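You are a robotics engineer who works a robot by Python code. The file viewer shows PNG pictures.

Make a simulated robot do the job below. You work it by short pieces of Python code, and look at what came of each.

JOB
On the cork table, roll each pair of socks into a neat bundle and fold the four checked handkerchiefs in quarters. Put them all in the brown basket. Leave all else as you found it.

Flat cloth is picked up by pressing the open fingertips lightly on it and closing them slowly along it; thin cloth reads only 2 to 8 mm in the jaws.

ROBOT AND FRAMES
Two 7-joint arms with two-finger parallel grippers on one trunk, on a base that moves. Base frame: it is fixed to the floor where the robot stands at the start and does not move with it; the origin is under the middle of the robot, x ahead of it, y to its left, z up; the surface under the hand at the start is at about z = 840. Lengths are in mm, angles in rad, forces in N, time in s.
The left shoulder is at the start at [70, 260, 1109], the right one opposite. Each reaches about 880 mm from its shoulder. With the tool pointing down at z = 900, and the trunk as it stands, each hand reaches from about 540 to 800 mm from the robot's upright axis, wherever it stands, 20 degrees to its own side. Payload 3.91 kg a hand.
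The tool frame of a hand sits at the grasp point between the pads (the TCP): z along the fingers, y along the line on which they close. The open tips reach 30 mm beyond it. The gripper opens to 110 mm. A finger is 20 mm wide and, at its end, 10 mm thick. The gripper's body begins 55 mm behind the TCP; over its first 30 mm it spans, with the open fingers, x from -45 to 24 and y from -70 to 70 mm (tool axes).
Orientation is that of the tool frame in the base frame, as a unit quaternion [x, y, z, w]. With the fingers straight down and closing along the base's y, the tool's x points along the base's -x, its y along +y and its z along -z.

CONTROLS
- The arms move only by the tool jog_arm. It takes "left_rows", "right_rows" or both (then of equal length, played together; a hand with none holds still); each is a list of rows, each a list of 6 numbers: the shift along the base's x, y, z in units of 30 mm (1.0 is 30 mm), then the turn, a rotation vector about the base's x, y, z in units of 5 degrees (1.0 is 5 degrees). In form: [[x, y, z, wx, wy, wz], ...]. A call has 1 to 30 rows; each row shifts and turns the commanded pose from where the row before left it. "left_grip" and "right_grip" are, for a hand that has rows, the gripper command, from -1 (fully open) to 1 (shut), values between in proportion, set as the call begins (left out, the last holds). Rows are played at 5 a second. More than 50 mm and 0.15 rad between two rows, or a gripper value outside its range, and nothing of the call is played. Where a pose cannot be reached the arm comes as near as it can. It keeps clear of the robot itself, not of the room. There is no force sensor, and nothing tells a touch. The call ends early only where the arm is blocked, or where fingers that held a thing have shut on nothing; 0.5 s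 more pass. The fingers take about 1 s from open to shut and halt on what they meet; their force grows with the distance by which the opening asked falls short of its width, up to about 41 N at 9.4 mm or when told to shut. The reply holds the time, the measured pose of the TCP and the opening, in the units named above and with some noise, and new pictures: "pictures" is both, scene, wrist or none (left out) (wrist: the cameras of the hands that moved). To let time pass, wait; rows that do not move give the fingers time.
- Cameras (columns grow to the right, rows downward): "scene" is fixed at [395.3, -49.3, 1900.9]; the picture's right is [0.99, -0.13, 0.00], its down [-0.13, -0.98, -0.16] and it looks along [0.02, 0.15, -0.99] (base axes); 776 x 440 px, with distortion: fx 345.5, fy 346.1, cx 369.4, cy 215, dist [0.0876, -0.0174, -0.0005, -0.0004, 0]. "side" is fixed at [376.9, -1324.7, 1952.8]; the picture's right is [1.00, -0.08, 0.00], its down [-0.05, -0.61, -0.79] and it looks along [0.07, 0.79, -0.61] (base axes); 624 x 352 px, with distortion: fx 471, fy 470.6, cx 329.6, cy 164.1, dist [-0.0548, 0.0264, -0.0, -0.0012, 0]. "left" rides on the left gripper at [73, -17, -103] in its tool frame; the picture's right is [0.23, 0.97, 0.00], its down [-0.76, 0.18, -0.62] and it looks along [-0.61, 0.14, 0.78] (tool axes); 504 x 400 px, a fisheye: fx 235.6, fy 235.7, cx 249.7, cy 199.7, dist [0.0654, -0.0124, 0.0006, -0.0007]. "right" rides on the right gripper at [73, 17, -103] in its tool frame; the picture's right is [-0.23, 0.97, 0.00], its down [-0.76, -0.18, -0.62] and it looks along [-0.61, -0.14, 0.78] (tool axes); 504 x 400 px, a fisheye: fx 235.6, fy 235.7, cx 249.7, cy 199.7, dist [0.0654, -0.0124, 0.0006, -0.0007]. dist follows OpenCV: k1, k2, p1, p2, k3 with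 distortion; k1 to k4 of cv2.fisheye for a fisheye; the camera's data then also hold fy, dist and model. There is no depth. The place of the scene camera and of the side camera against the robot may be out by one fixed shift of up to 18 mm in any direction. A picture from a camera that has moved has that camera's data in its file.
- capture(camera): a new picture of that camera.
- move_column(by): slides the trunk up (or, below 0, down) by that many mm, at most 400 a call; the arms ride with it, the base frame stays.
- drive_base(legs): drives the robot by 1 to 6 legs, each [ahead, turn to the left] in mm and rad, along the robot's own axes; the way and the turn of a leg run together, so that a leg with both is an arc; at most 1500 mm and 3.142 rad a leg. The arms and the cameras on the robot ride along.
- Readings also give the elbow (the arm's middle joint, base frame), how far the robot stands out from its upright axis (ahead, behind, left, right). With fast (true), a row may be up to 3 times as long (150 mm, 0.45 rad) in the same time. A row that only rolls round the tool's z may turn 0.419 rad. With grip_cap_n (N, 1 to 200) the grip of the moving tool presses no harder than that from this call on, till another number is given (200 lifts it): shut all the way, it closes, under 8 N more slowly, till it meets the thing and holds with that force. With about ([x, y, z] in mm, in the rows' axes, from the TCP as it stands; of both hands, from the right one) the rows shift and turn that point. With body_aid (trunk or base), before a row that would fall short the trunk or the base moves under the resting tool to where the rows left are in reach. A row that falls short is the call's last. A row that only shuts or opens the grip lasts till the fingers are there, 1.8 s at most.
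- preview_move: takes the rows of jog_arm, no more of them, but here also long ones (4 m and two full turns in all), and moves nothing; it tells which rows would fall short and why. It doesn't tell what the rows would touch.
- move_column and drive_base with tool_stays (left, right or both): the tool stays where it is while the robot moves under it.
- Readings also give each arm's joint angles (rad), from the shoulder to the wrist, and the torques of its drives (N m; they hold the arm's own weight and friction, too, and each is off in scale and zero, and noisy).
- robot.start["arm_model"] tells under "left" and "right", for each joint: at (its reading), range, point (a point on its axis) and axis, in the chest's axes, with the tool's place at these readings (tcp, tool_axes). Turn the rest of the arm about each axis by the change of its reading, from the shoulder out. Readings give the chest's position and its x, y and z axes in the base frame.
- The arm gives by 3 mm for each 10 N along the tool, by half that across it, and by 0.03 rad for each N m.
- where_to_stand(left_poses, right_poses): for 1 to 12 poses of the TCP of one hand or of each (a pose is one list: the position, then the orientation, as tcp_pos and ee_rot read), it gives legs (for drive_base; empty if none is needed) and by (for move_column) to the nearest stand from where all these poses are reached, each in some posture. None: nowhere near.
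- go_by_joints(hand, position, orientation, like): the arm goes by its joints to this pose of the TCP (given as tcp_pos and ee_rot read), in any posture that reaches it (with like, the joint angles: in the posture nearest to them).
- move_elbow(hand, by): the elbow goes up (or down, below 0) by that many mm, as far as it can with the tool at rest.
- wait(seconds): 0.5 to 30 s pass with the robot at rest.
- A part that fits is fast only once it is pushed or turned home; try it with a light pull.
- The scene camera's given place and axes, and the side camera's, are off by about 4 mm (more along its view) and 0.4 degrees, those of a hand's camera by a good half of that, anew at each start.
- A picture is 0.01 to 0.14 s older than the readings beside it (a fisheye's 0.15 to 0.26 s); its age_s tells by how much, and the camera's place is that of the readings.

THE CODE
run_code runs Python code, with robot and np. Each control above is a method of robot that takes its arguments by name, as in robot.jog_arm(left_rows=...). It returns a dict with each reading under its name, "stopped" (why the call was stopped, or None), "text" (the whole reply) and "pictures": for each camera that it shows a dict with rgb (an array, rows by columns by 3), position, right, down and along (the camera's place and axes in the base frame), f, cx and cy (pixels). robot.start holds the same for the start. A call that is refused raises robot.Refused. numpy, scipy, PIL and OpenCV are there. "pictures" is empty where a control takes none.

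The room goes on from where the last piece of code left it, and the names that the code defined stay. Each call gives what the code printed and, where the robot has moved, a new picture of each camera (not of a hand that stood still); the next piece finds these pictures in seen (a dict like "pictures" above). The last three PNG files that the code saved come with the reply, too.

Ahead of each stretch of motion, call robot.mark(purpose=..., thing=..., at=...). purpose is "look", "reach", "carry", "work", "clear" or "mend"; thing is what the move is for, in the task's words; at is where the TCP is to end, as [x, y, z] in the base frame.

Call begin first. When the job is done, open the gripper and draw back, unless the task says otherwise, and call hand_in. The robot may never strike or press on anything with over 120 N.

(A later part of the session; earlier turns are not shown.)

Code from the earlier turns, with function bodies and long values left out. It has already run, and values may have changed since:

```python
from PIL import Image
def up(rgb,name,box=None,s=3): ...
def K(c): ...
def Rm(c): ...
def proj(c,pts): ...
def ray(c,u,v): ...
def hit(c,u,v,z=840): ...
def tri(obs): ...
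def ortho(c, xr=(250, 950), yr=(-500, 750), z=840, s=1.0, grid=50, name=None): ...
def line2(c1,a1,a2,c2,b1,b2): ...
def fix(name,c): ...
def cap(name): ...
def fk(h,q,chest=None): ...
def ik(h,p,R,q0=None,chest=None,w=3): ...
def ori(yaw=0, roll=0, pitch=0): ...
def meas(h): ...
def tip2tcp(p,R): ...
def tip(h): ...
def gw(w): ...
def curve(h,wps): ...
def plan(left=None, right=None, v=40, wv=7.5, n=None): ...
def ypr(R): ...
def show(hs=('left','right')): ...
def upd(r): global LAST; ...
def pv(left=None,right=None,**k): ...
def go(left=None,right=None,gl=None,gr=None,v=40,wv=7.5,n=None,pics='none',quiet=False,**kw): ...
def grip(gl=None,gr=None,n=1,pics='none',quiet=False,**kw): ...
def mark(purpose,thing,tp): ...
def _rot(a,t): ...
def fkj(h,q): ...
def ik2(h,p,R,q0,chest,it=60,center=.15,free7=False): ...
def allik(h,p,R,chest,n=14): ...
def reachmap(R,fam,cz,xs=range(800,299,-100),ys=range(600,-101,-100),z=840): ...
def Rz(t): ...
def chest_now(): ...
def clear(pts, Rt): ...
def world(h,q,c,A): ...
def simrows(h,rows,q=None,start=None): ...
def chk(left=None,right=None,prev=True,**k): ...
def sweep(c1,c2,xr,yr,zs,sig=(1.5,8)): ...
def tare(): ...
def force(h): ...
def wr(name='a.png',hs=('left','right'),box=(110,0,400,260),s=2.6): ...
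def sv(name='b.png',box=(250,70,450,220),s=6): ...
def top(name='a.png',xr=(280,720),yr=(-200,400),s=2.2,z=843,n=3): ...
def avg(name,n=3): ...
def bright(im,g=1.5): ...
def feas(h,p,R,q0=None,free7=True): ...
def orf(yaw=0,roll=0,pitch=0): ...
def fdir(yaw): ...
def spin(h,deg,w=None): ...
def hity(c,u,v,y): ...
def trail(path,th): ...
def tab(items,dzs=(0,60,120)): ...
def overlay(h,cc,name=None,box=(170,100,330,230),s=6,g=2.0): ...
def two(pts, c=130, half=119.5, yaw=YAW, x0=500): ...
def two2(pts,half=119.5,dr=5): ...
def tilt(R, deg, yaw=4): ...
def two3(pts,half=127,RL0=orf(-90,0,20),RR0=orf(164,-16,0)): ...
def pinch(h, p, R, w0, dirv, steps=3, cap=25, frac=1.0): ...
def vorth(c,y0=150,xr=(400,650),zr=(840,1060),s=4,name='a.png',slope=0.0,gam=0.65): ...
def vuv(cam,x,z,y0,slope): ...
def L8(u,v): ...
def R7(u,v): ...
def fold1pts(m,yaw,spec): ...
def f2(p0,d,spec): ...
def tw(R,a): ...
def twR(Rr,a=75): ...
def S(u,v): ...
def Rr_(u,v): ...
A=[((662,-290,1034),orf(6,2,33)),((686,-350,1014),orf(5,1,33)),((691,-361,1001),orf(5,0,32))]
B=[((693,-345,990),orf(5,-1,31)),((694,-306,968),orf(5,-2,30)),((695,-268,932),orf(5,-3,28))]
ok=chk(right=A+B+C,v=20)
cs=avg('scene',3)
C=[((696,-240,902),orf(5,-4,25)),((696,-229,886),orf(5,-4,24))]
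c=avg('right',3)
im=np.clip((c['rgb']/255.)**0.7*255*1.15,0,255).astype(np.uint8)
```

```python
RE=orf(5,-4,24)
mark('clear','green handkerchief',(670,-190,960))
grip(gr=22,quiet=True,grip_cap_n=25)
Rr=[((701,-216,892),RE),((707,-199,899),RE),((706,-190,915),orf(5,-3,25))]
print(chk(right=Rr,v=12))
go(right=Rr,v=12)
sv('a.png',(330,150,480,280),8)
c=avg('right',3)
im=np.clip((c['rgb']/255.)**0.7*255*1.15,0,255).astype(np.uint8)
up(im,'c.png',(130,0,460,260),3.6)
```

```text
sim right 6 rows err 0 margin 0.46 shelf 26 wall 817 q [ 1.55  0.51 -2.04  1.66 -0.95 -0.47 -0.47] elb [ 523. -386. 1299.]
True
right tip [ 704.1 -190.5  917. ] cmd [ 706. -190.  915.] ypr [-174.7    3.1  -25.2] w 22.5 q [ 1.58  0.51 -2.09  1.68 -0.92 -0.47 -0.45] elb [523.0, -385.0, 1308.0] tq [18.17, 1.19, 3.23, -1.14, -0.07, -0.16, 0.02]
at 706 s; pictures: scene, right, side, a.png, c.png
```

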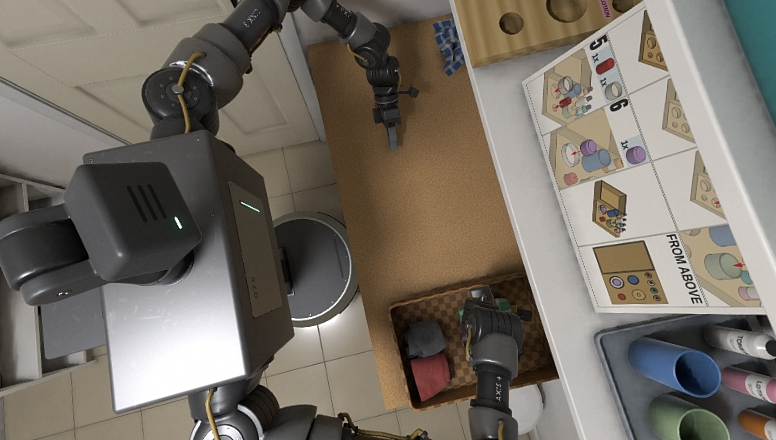

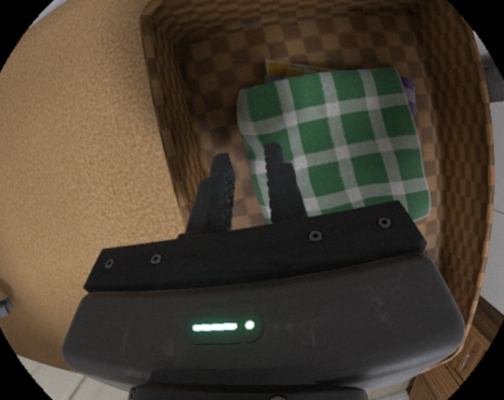

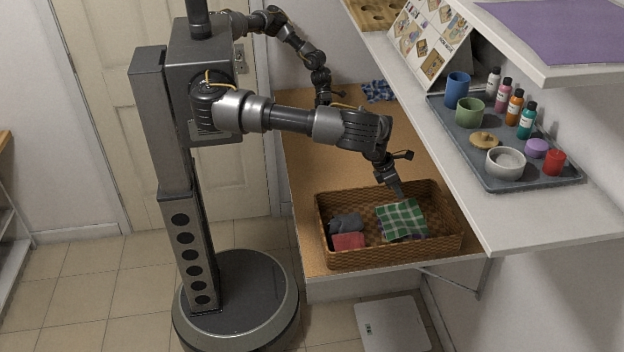

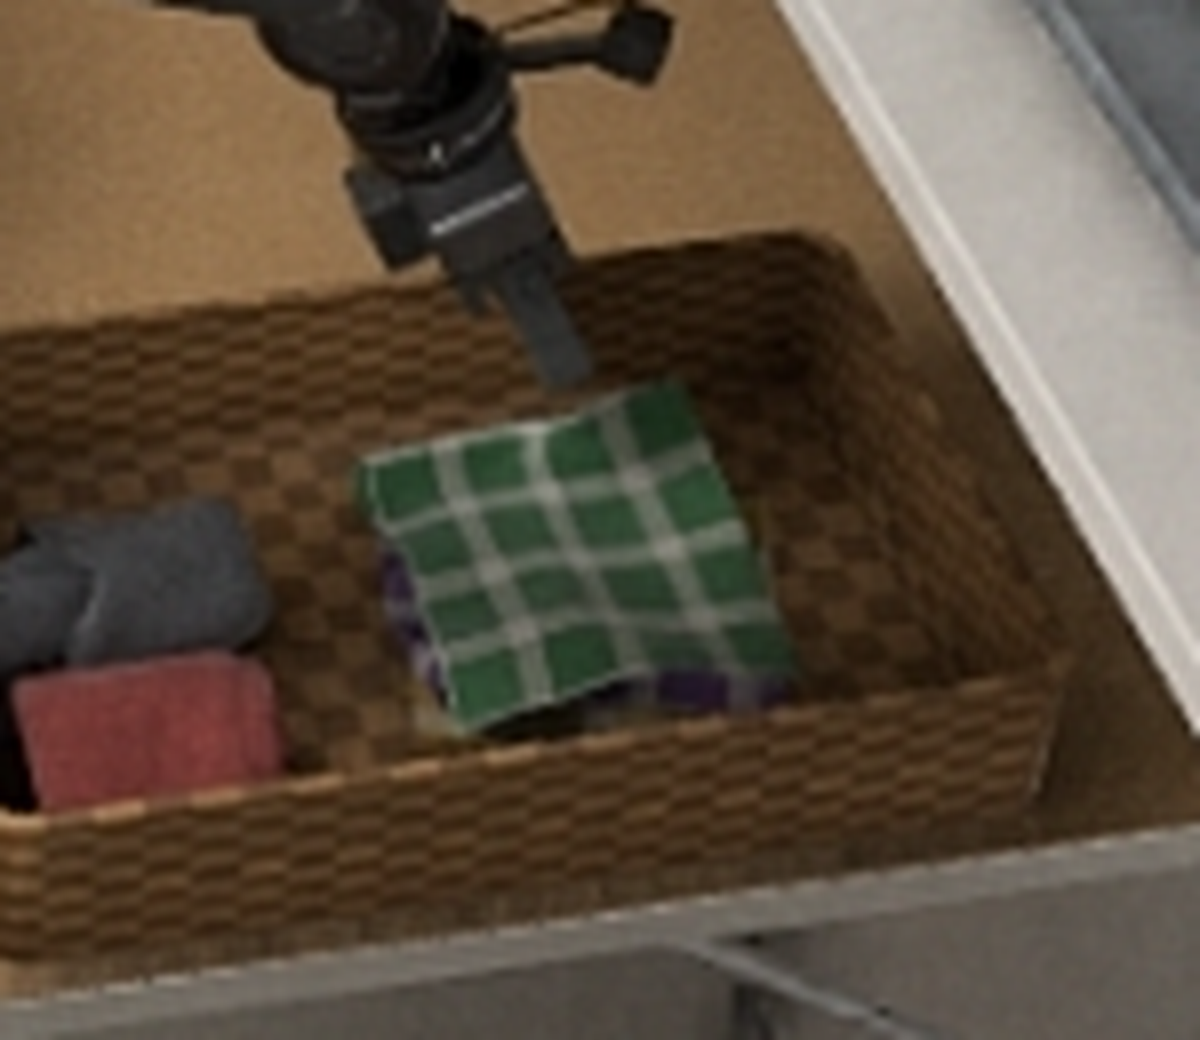

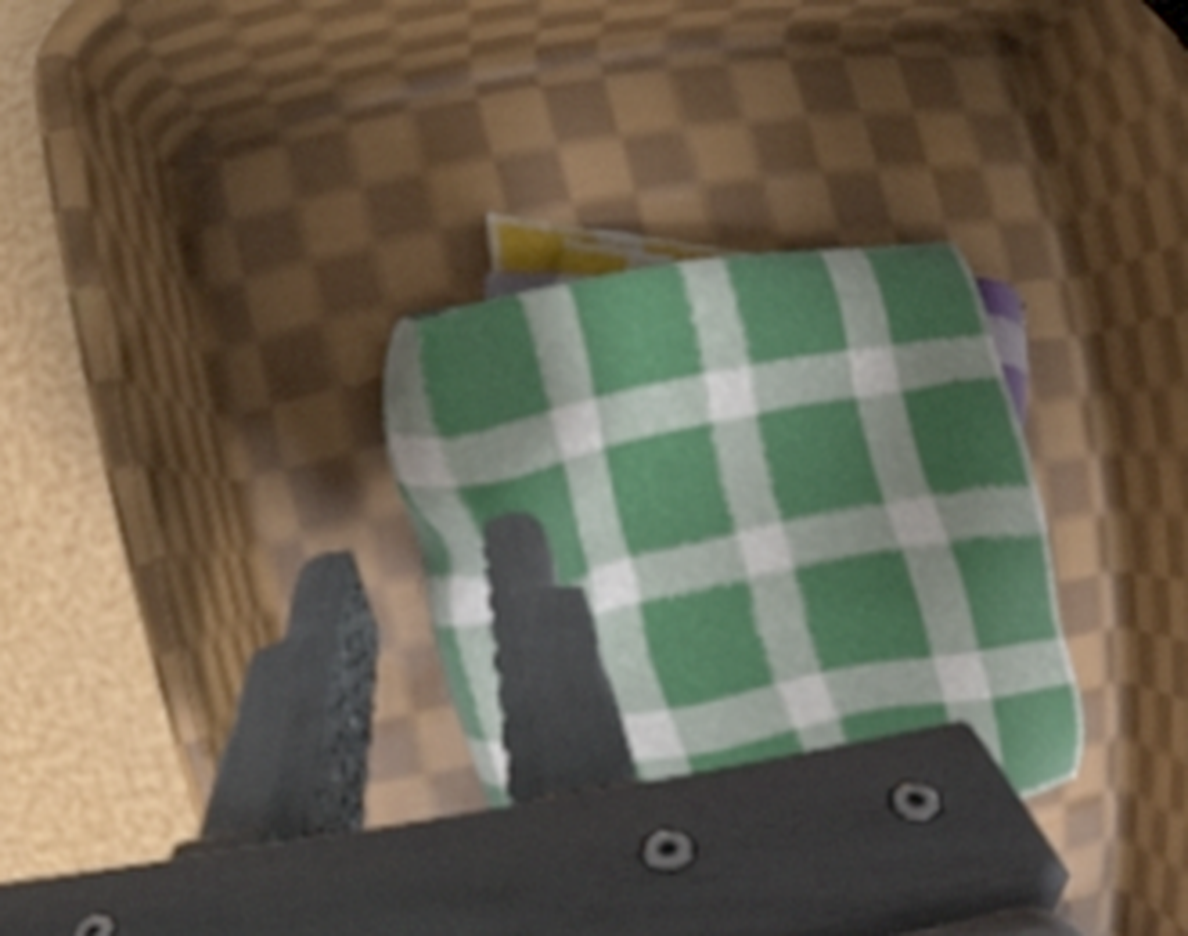

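```python
cc=top('a.png',(640,860),(460,760),4.5,z=846,n=5)
cs=avg('side',5);up(cs['rgb'],'b.png',(350,70,410,115),20)
RD=orf(0,0,30)
L=[((560,380,915),orf(3,-25,12)),((660,490,915),orf(0,-5,27)),((735,535,880),RD)]
chk(left=L,v=32)
```

```text
sim left 12 rows err 0 margin 0.58 shelf 46 wall 29 q [ 1.37  0.72 -1.98  0.92 -0.52  0.08 -1.32] elb [ 379.  514. 1247.]
at 706 s; pictures: scene, side, a.png, b.png
```

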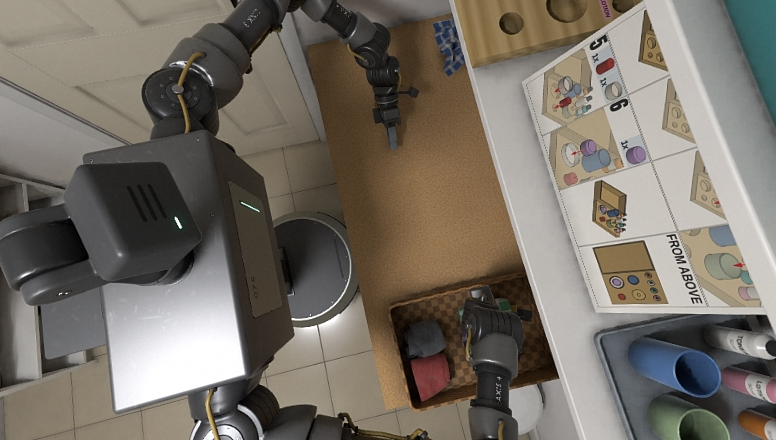

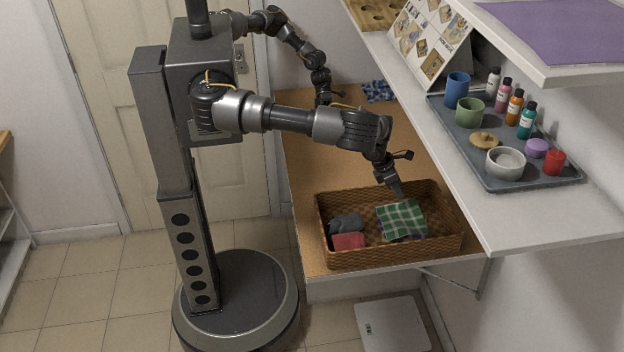

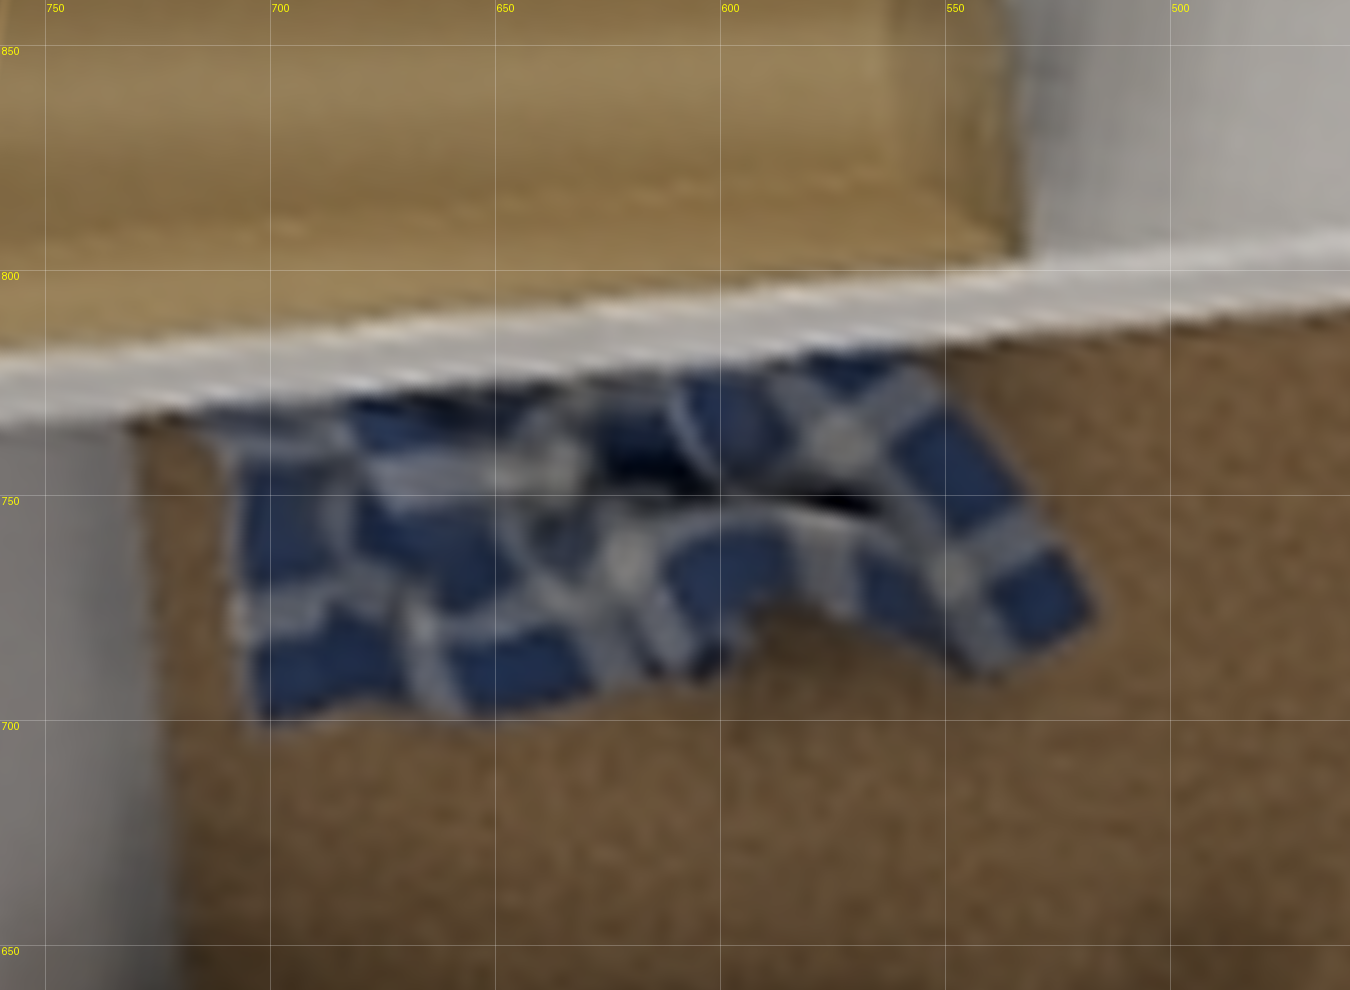

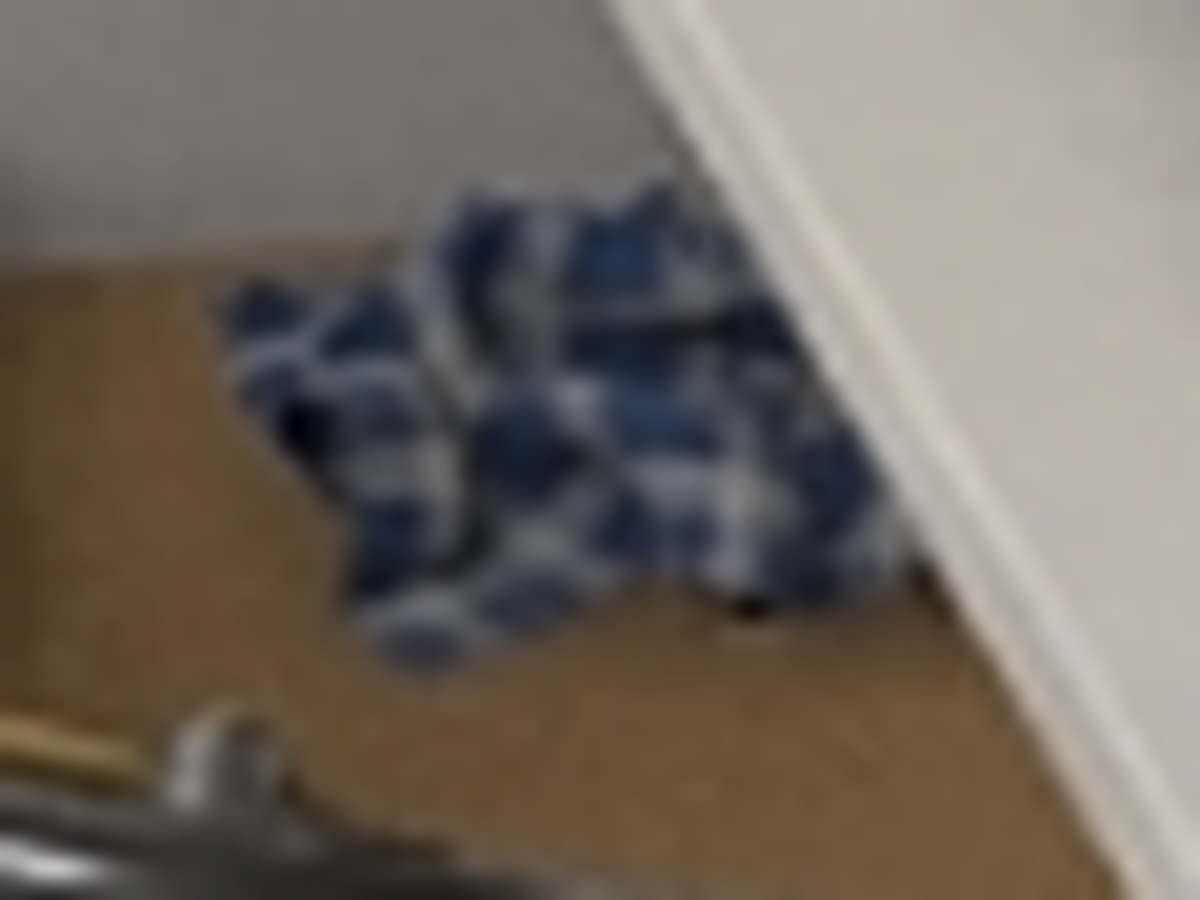

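```python
L=[((565,372,910),orf(3,-24,12)),((660,480,912),orf(0,-5,27)),((728,535,880),RD)]
Rr=[((690,-190,950),orf(5,0,27)),((650,-182,978),orf(5,3,29)),((600,-172,990),orf(5,6,30))]
if chk(left=L,right=Rr,v=30):
    mark('reach','blue handkerchief',(728,535,880))
    go(left=L,right=Rr,gl=0,v=30,grip_cap_n=24)
    c=avg('left');ortho(c,(670,900),(470,740),843,4,grid=20,name='a.png')
    c=avg('right',3)
    im=np.clip((c['rgb']/255.)**0.7*255*1.15,0,255).astype(np.uint8)
    up(im,'c.png',(230,0,480,230),4)
```

```text
sim left 13 rows err 0 margin 0.59 shelf 50 wall 34 q [ 1.37  0.74 -1.98  0.97 -0.52  0.05 -1.32] elb [ 373.  520. 1249.]
 sim right 13 rows err 0 margin 0.28 shelf 23 wall 804 q [ 1.69  0.63 -2.04  2.23 -1.08 -0.68 -0.03] elb [ 506. -426. 1345.]
left tip [728.2 534.7 878.6] cmd [728. 535. 880.] ypr [ 1.795e+02  1.000e-01 -3.000e+01] w 0.0 q [ 1.39  0.74 -2.03  0.97 -0.49  0.07 -1.29] elb [375.0, 519.0, 1252.0] tq [24.0, 2.77, 6.24, -1.18, 1.13, -0.43, -0.02]
right tip [ 598.6 -172.   991.9] cmd [ 600. -172.  990.] ypr [-174.7   -5.9  -30.1] w 22.5 q [ 1.7   0.62 -2.05  2.24 -1.07 -0.68 -0.02] elb [506.0, -425.0, 1349.0] tq [14.67, 0.4, 2.53, -0.36, -0.11, -0.16, -0.05]
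at 709 s; pictures: scene, right, left, side, a.png, c.png
```

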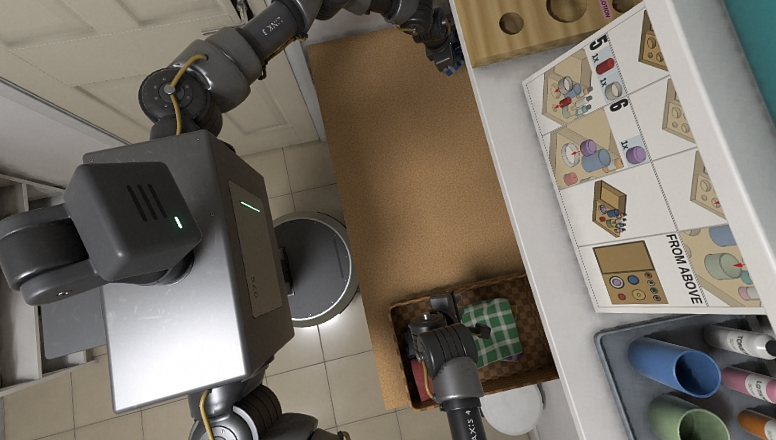

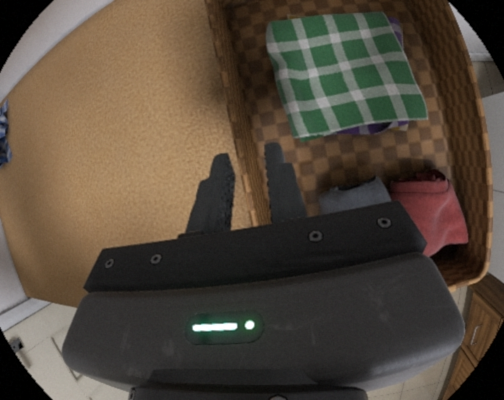

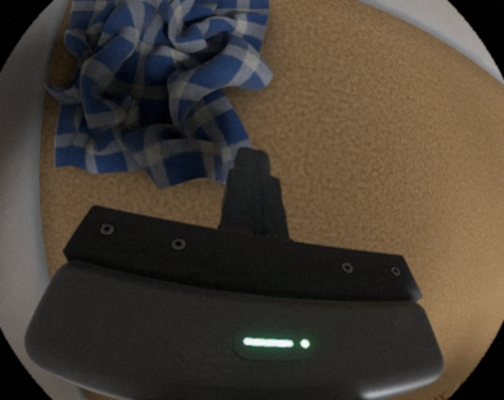

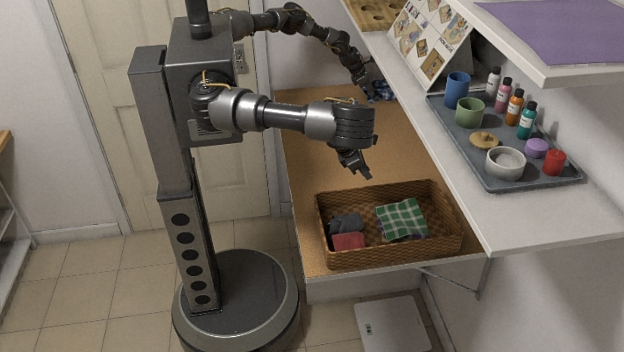

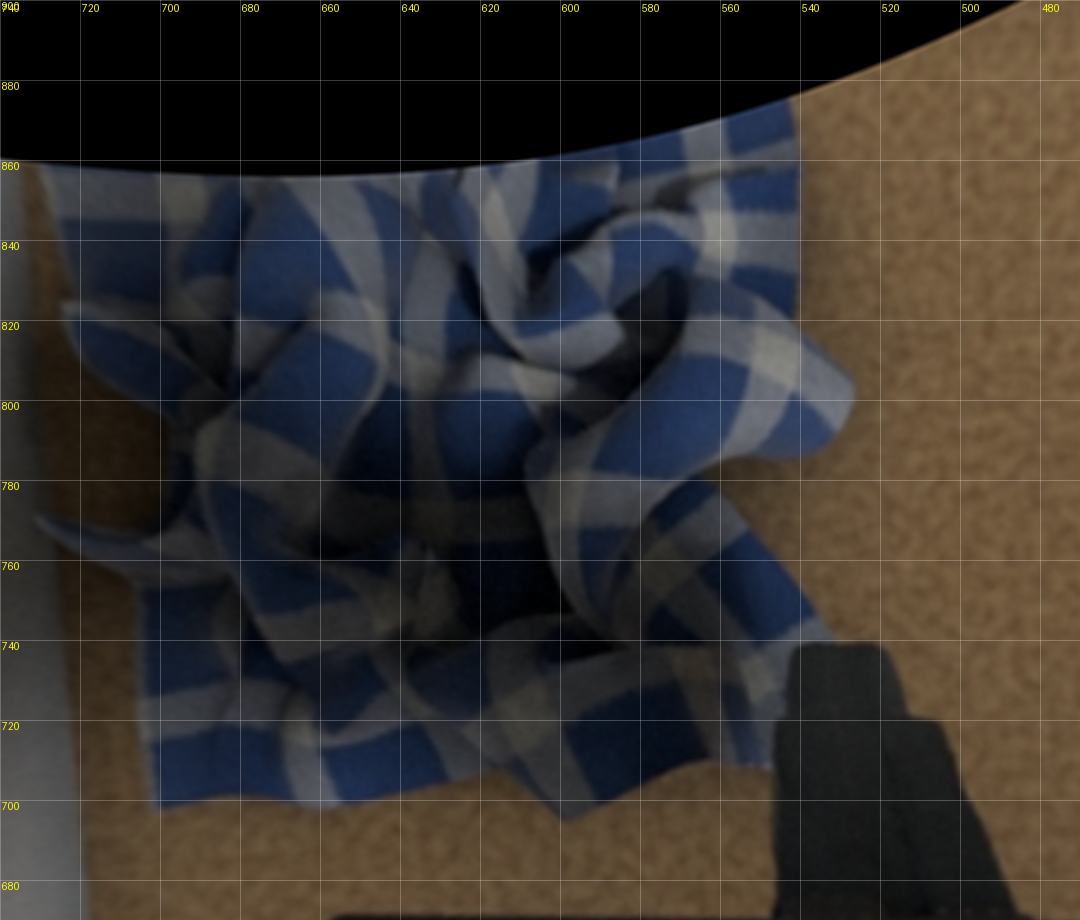

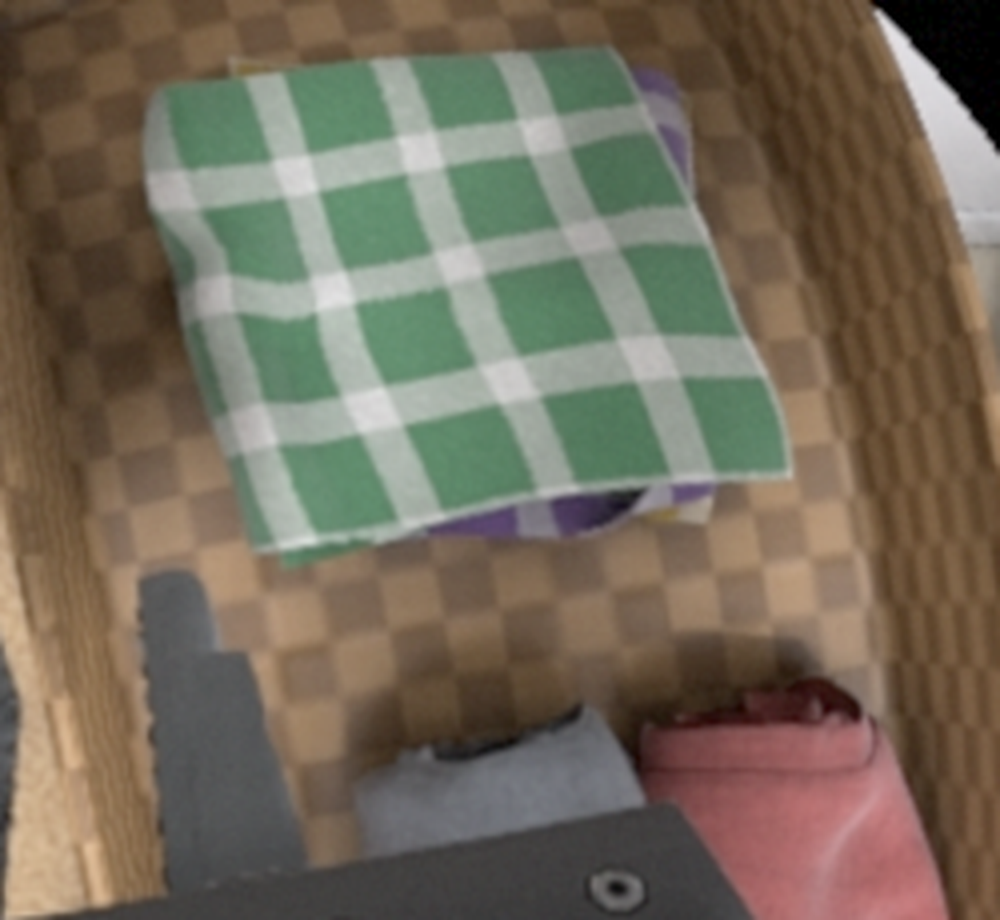

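```python
P0=[((734,537,858),RD),((735,537,843.5),RD)]
P1=[((735,480,843.5),RD),((738,400,843.5),RD),((741,300,843.5),RD)]
P2=[((738,235,843.5),RD),((712,178,843.5),RD),((640,100,843.5),RD),((582,42,843.5),RD)]
ok=chk(left=P0+P1+P2,v=24);print(ok)
if ok:
    mark('reach','blue handkerchief',(735,537,843.5))
    go(left=P0,v=13)
    mark('work','blue handkerchief',(582,42,843.5))
    go(left=P1,v=22)
    cc=top('a.png',(560,860),(220,740),2.6,z=846)
    sv('b.png',(310,65,430,150),10)
```

```text
sim left 26 rows err 0 margin 0.25 shelf 72 wall 93 q [ 1.15  0.05 -1.76  1.56 -1.22 -0.93 -0.26] elb [ 454.  280. 1161.]
True
left tip [734.5 537.4 845.2] cmd [735.  537.  843.5] ypr [179.6   0.  -30.2] w 0.0 q [ 1.3   0.66 -2.03  0.8  -0.43  0.14 -1.31] elb [386.0, 497.0, 1222.0] tq [21.77, 3.22, 4.53, -0.99, 0.59, -0.22, -0.05]
left tip [742.  301.7 845.2] cmd [741.  300.  843.5] ypr [179.8  -0.3 -30.4] w 0.0 q [ 1.33  0.45 -1.95  1.2  -0.61 -0.36 -0.98] elb [434.0, 429.0, 1223.0] tq [21.22, -0.06, 6.29, 1.85, 0.5, 0.38, 0.1]
at 713 s; pictures: scene, left, side, a.png, b.png
```

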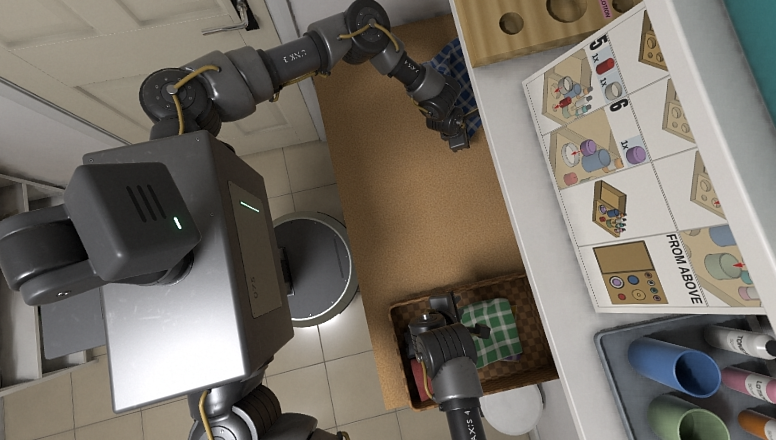

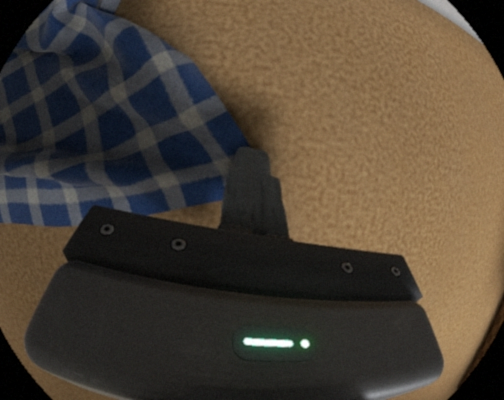

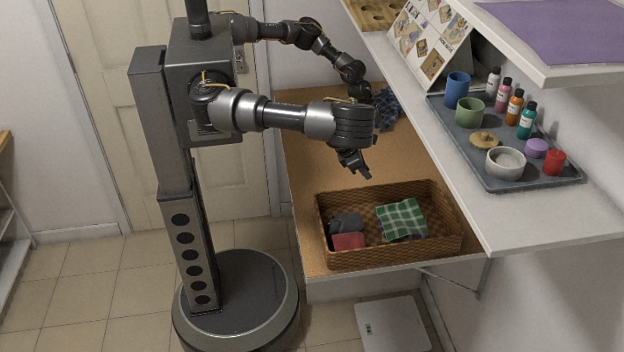

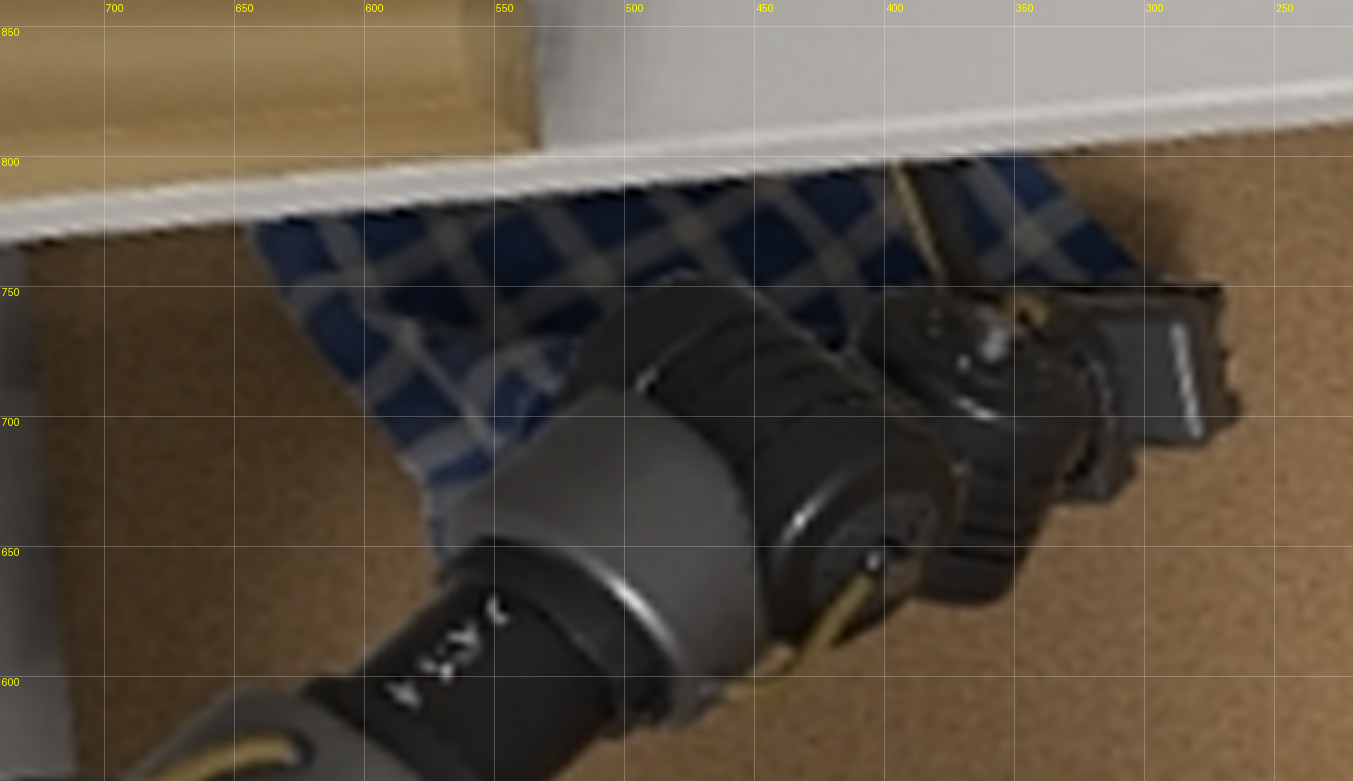

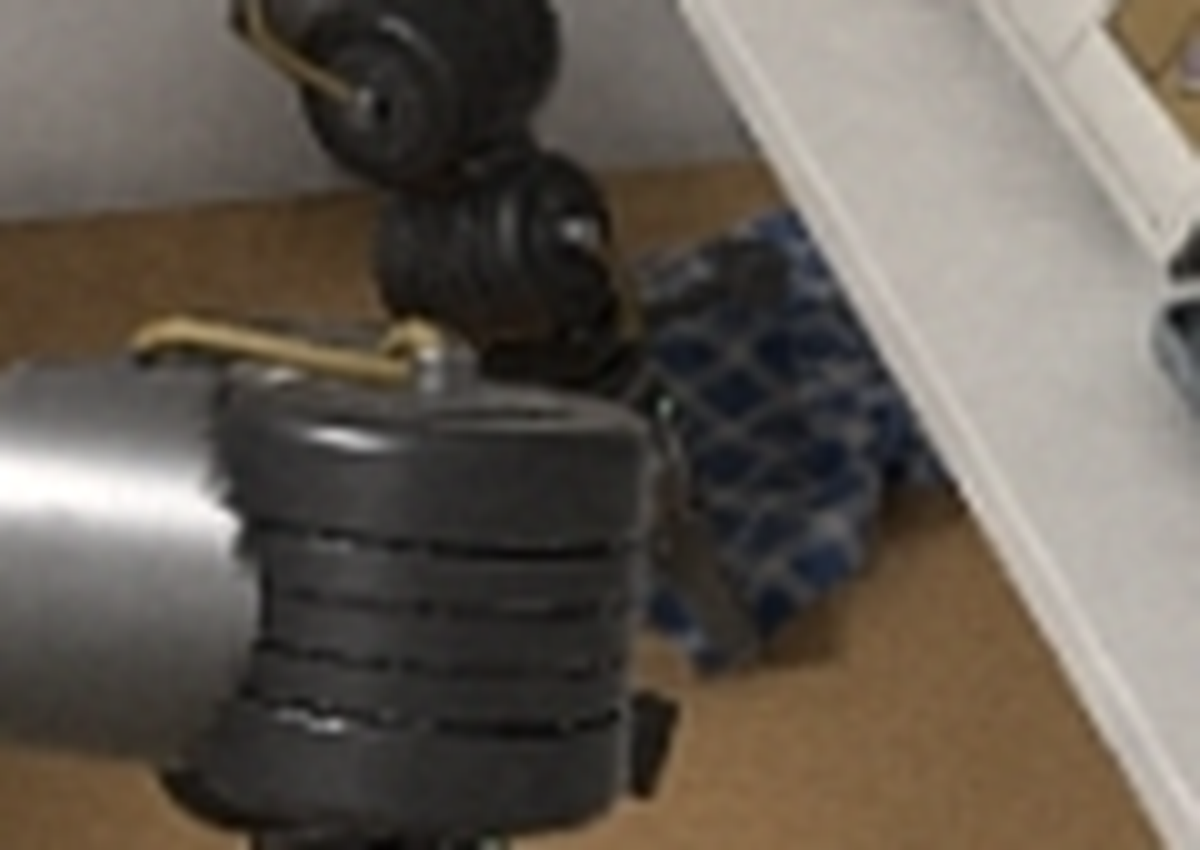

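```python
P2=[((735,240,843.5),RD),((708,180,843.5),RD),((640,103,843.5),RD),((580,42,843.5),RD)]
go(left=P2,v=22)
cc=top('a.png',(440,860),(-40,460),2.4,z=843)
c=avg('left');ortho(c,(460,760),(-40,380),843,2.8,grid=20,name='b.png')
sv('c.png',(300,85,440,190),8)
```

```text
left tip [582.1  43.6 845.6] cmd [580.   42.  843.5] ypr [179.7  -0.3 -30.7] w 0.0 q [ 1.21  0.03 -1.84  1.58 -1.19 -0.9  -0.2 ] elb [461.0, 275.0, 1177.0] tq [15.23, -3.31, 5.37, 3.46, 0.36, 0.92, 0.08]
at 717 s; pictures: scene, left, side, a.png, b.png, c.png
```

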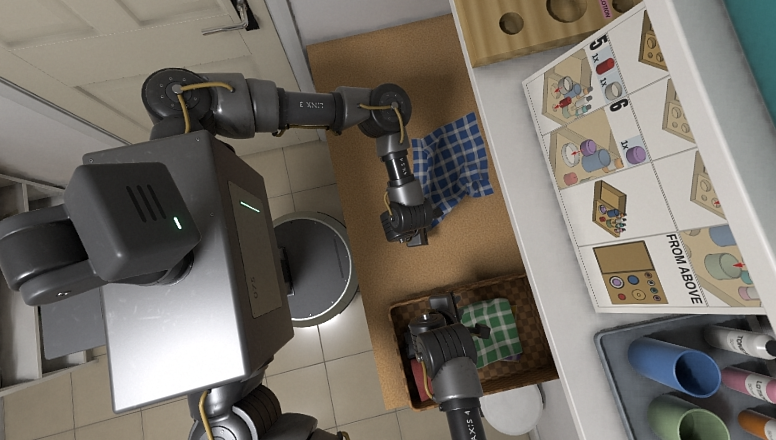

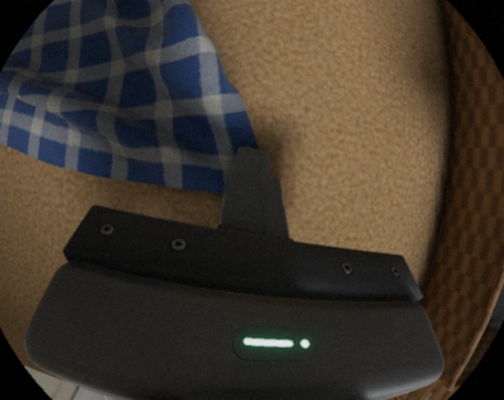

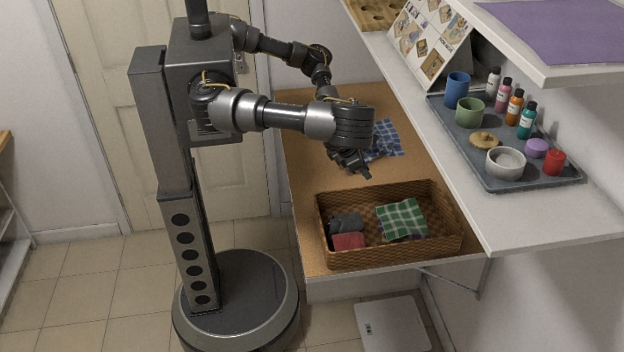

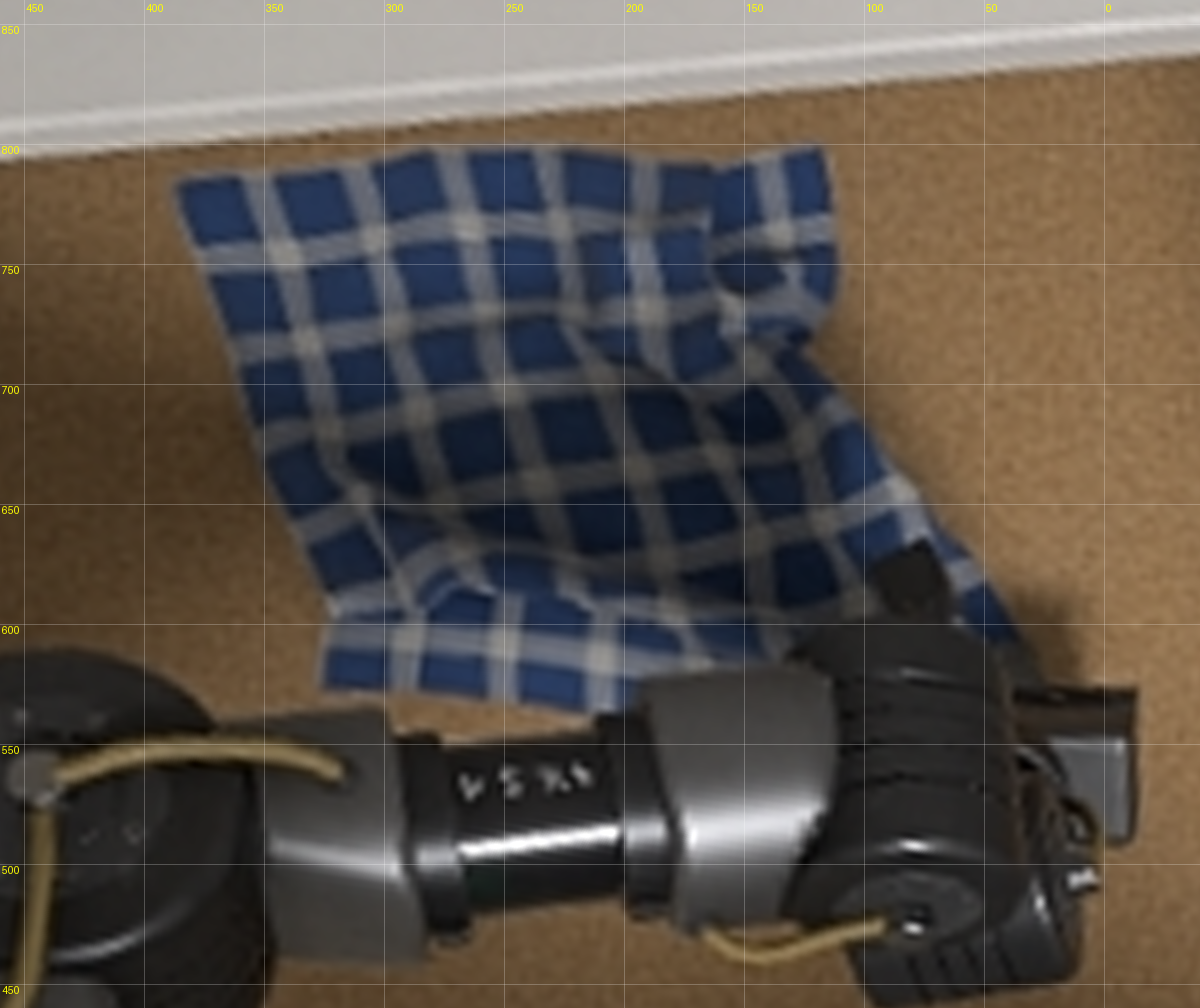

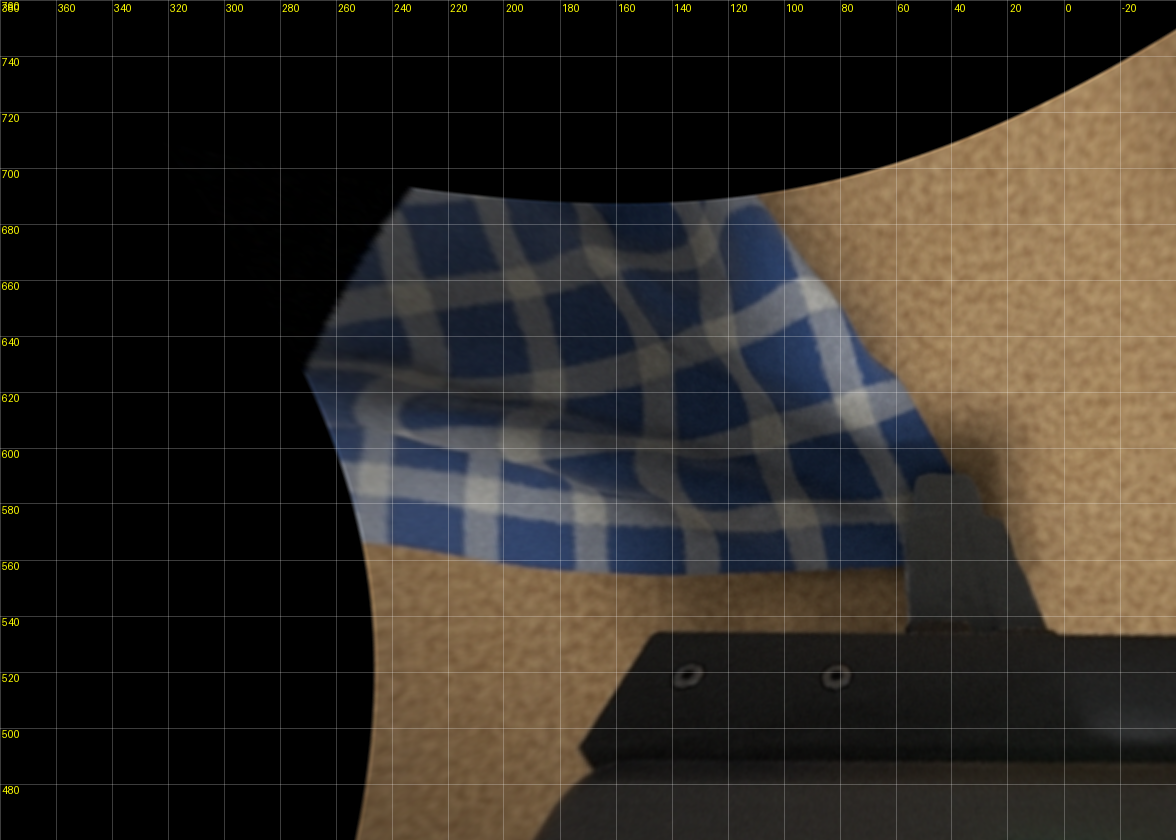

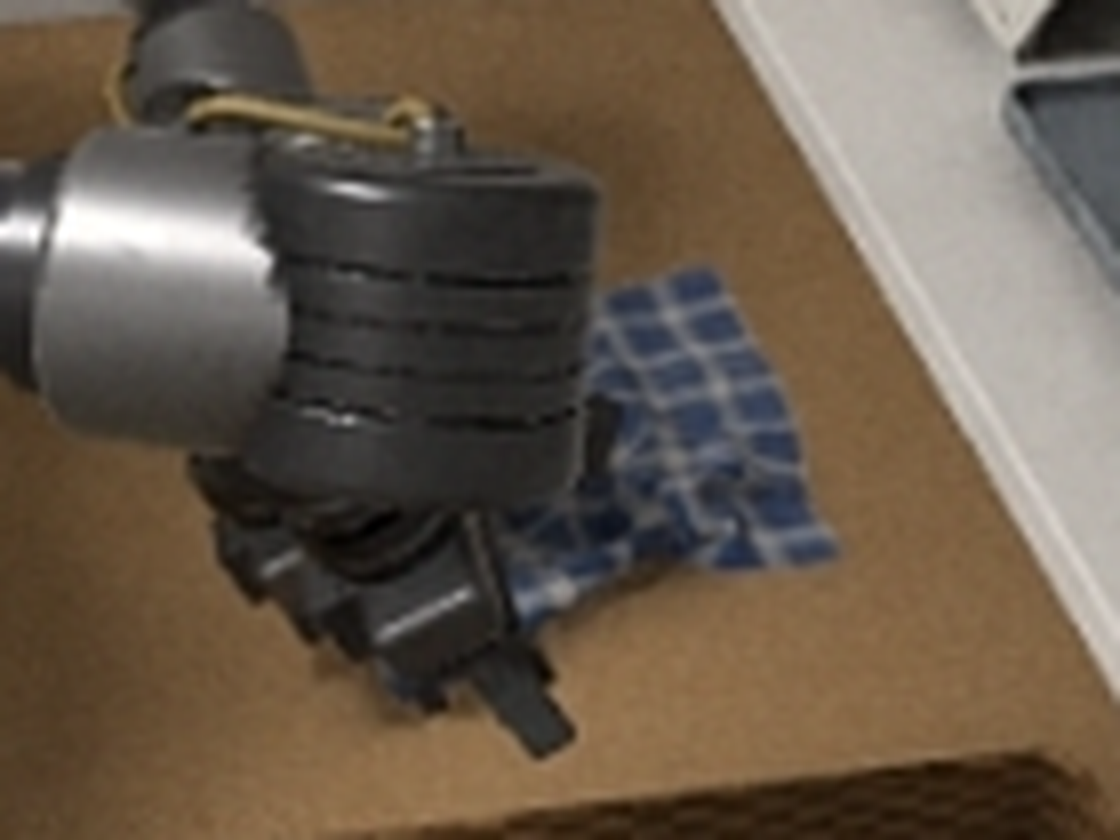

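```python
RL=orf(-1,-1,33);RR=orf(3,1,33)
L=[((580,58,876),RD),((583,195,898),orf(0,-1,32)),((586,313,872),RL)]
Rr=[((595,-155,986),orf(5,6,30)),((582,-55,942),orf(4,4,32)),((570,38,872),RR)]
if chk(left=L,right=Rr,v=30):
    mark('reach','blue handkerchief',(586,313,872))
    go(left=L[:1],right=Rr[:1],v=22,quiet=True)
    go(left=L[1:],right=Rr[1:],gl=30,gr=30,v=30)
    a=ortho(avg('left'),(530,670),(250,380),842,5.5,grid=10)
    b=ortho(avg('right'),(530,670),(-20,110),842,5.5,grid=10)
    Image.fromarray(np.hstack([a,b])).save('a.png')
    cc=top('b.png',(440,860),(-40,460),2.4,z=843)
```

```text
sim left 11 rows err 0 margin 0.16 shelf 89 wall 83 q [ 1.28  0.81 -1.9   1.91 -0.62 -0.77 -0.92] elb [ 349.  536. 1227.]
 sim right 11 rows err 0 margin 0.24 shelf 53 wall 582 q [ 1.45 -0.15 -2.16  1.68 -1.22 -0.73  0.4 ] elb [ 518. -141. 1257.]
left tip [585.8 313.4 870.2] cmd [586. 313. 872.] ypr [179.    1.1 -32.8] w 30.0 q [ 1.29  0.8  -1.94  1.91 -0.6  -0.77 -0.91] elb [352.0, 535.0, 1231.0] tq [19.02, 2.37, 7.62, 2.95, 0.77, -0.59, 0.04]
right tip [568.3  37.7 873.9] cmd [570.  38. 872.] ypr [-176.8   -1.   -33.2] w 30.5 q [ 1.44 -0.15 -2.13  1.69 -1.25 -0.74  0.4 ] elb [519.0, -143.0, 1254.0] tq [15.88, -0.11, 2.53, 0.03, -0.54, -0.32, 0.06]
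at 720 s; pictures: scene, right, left, side, a.png, b.png
```

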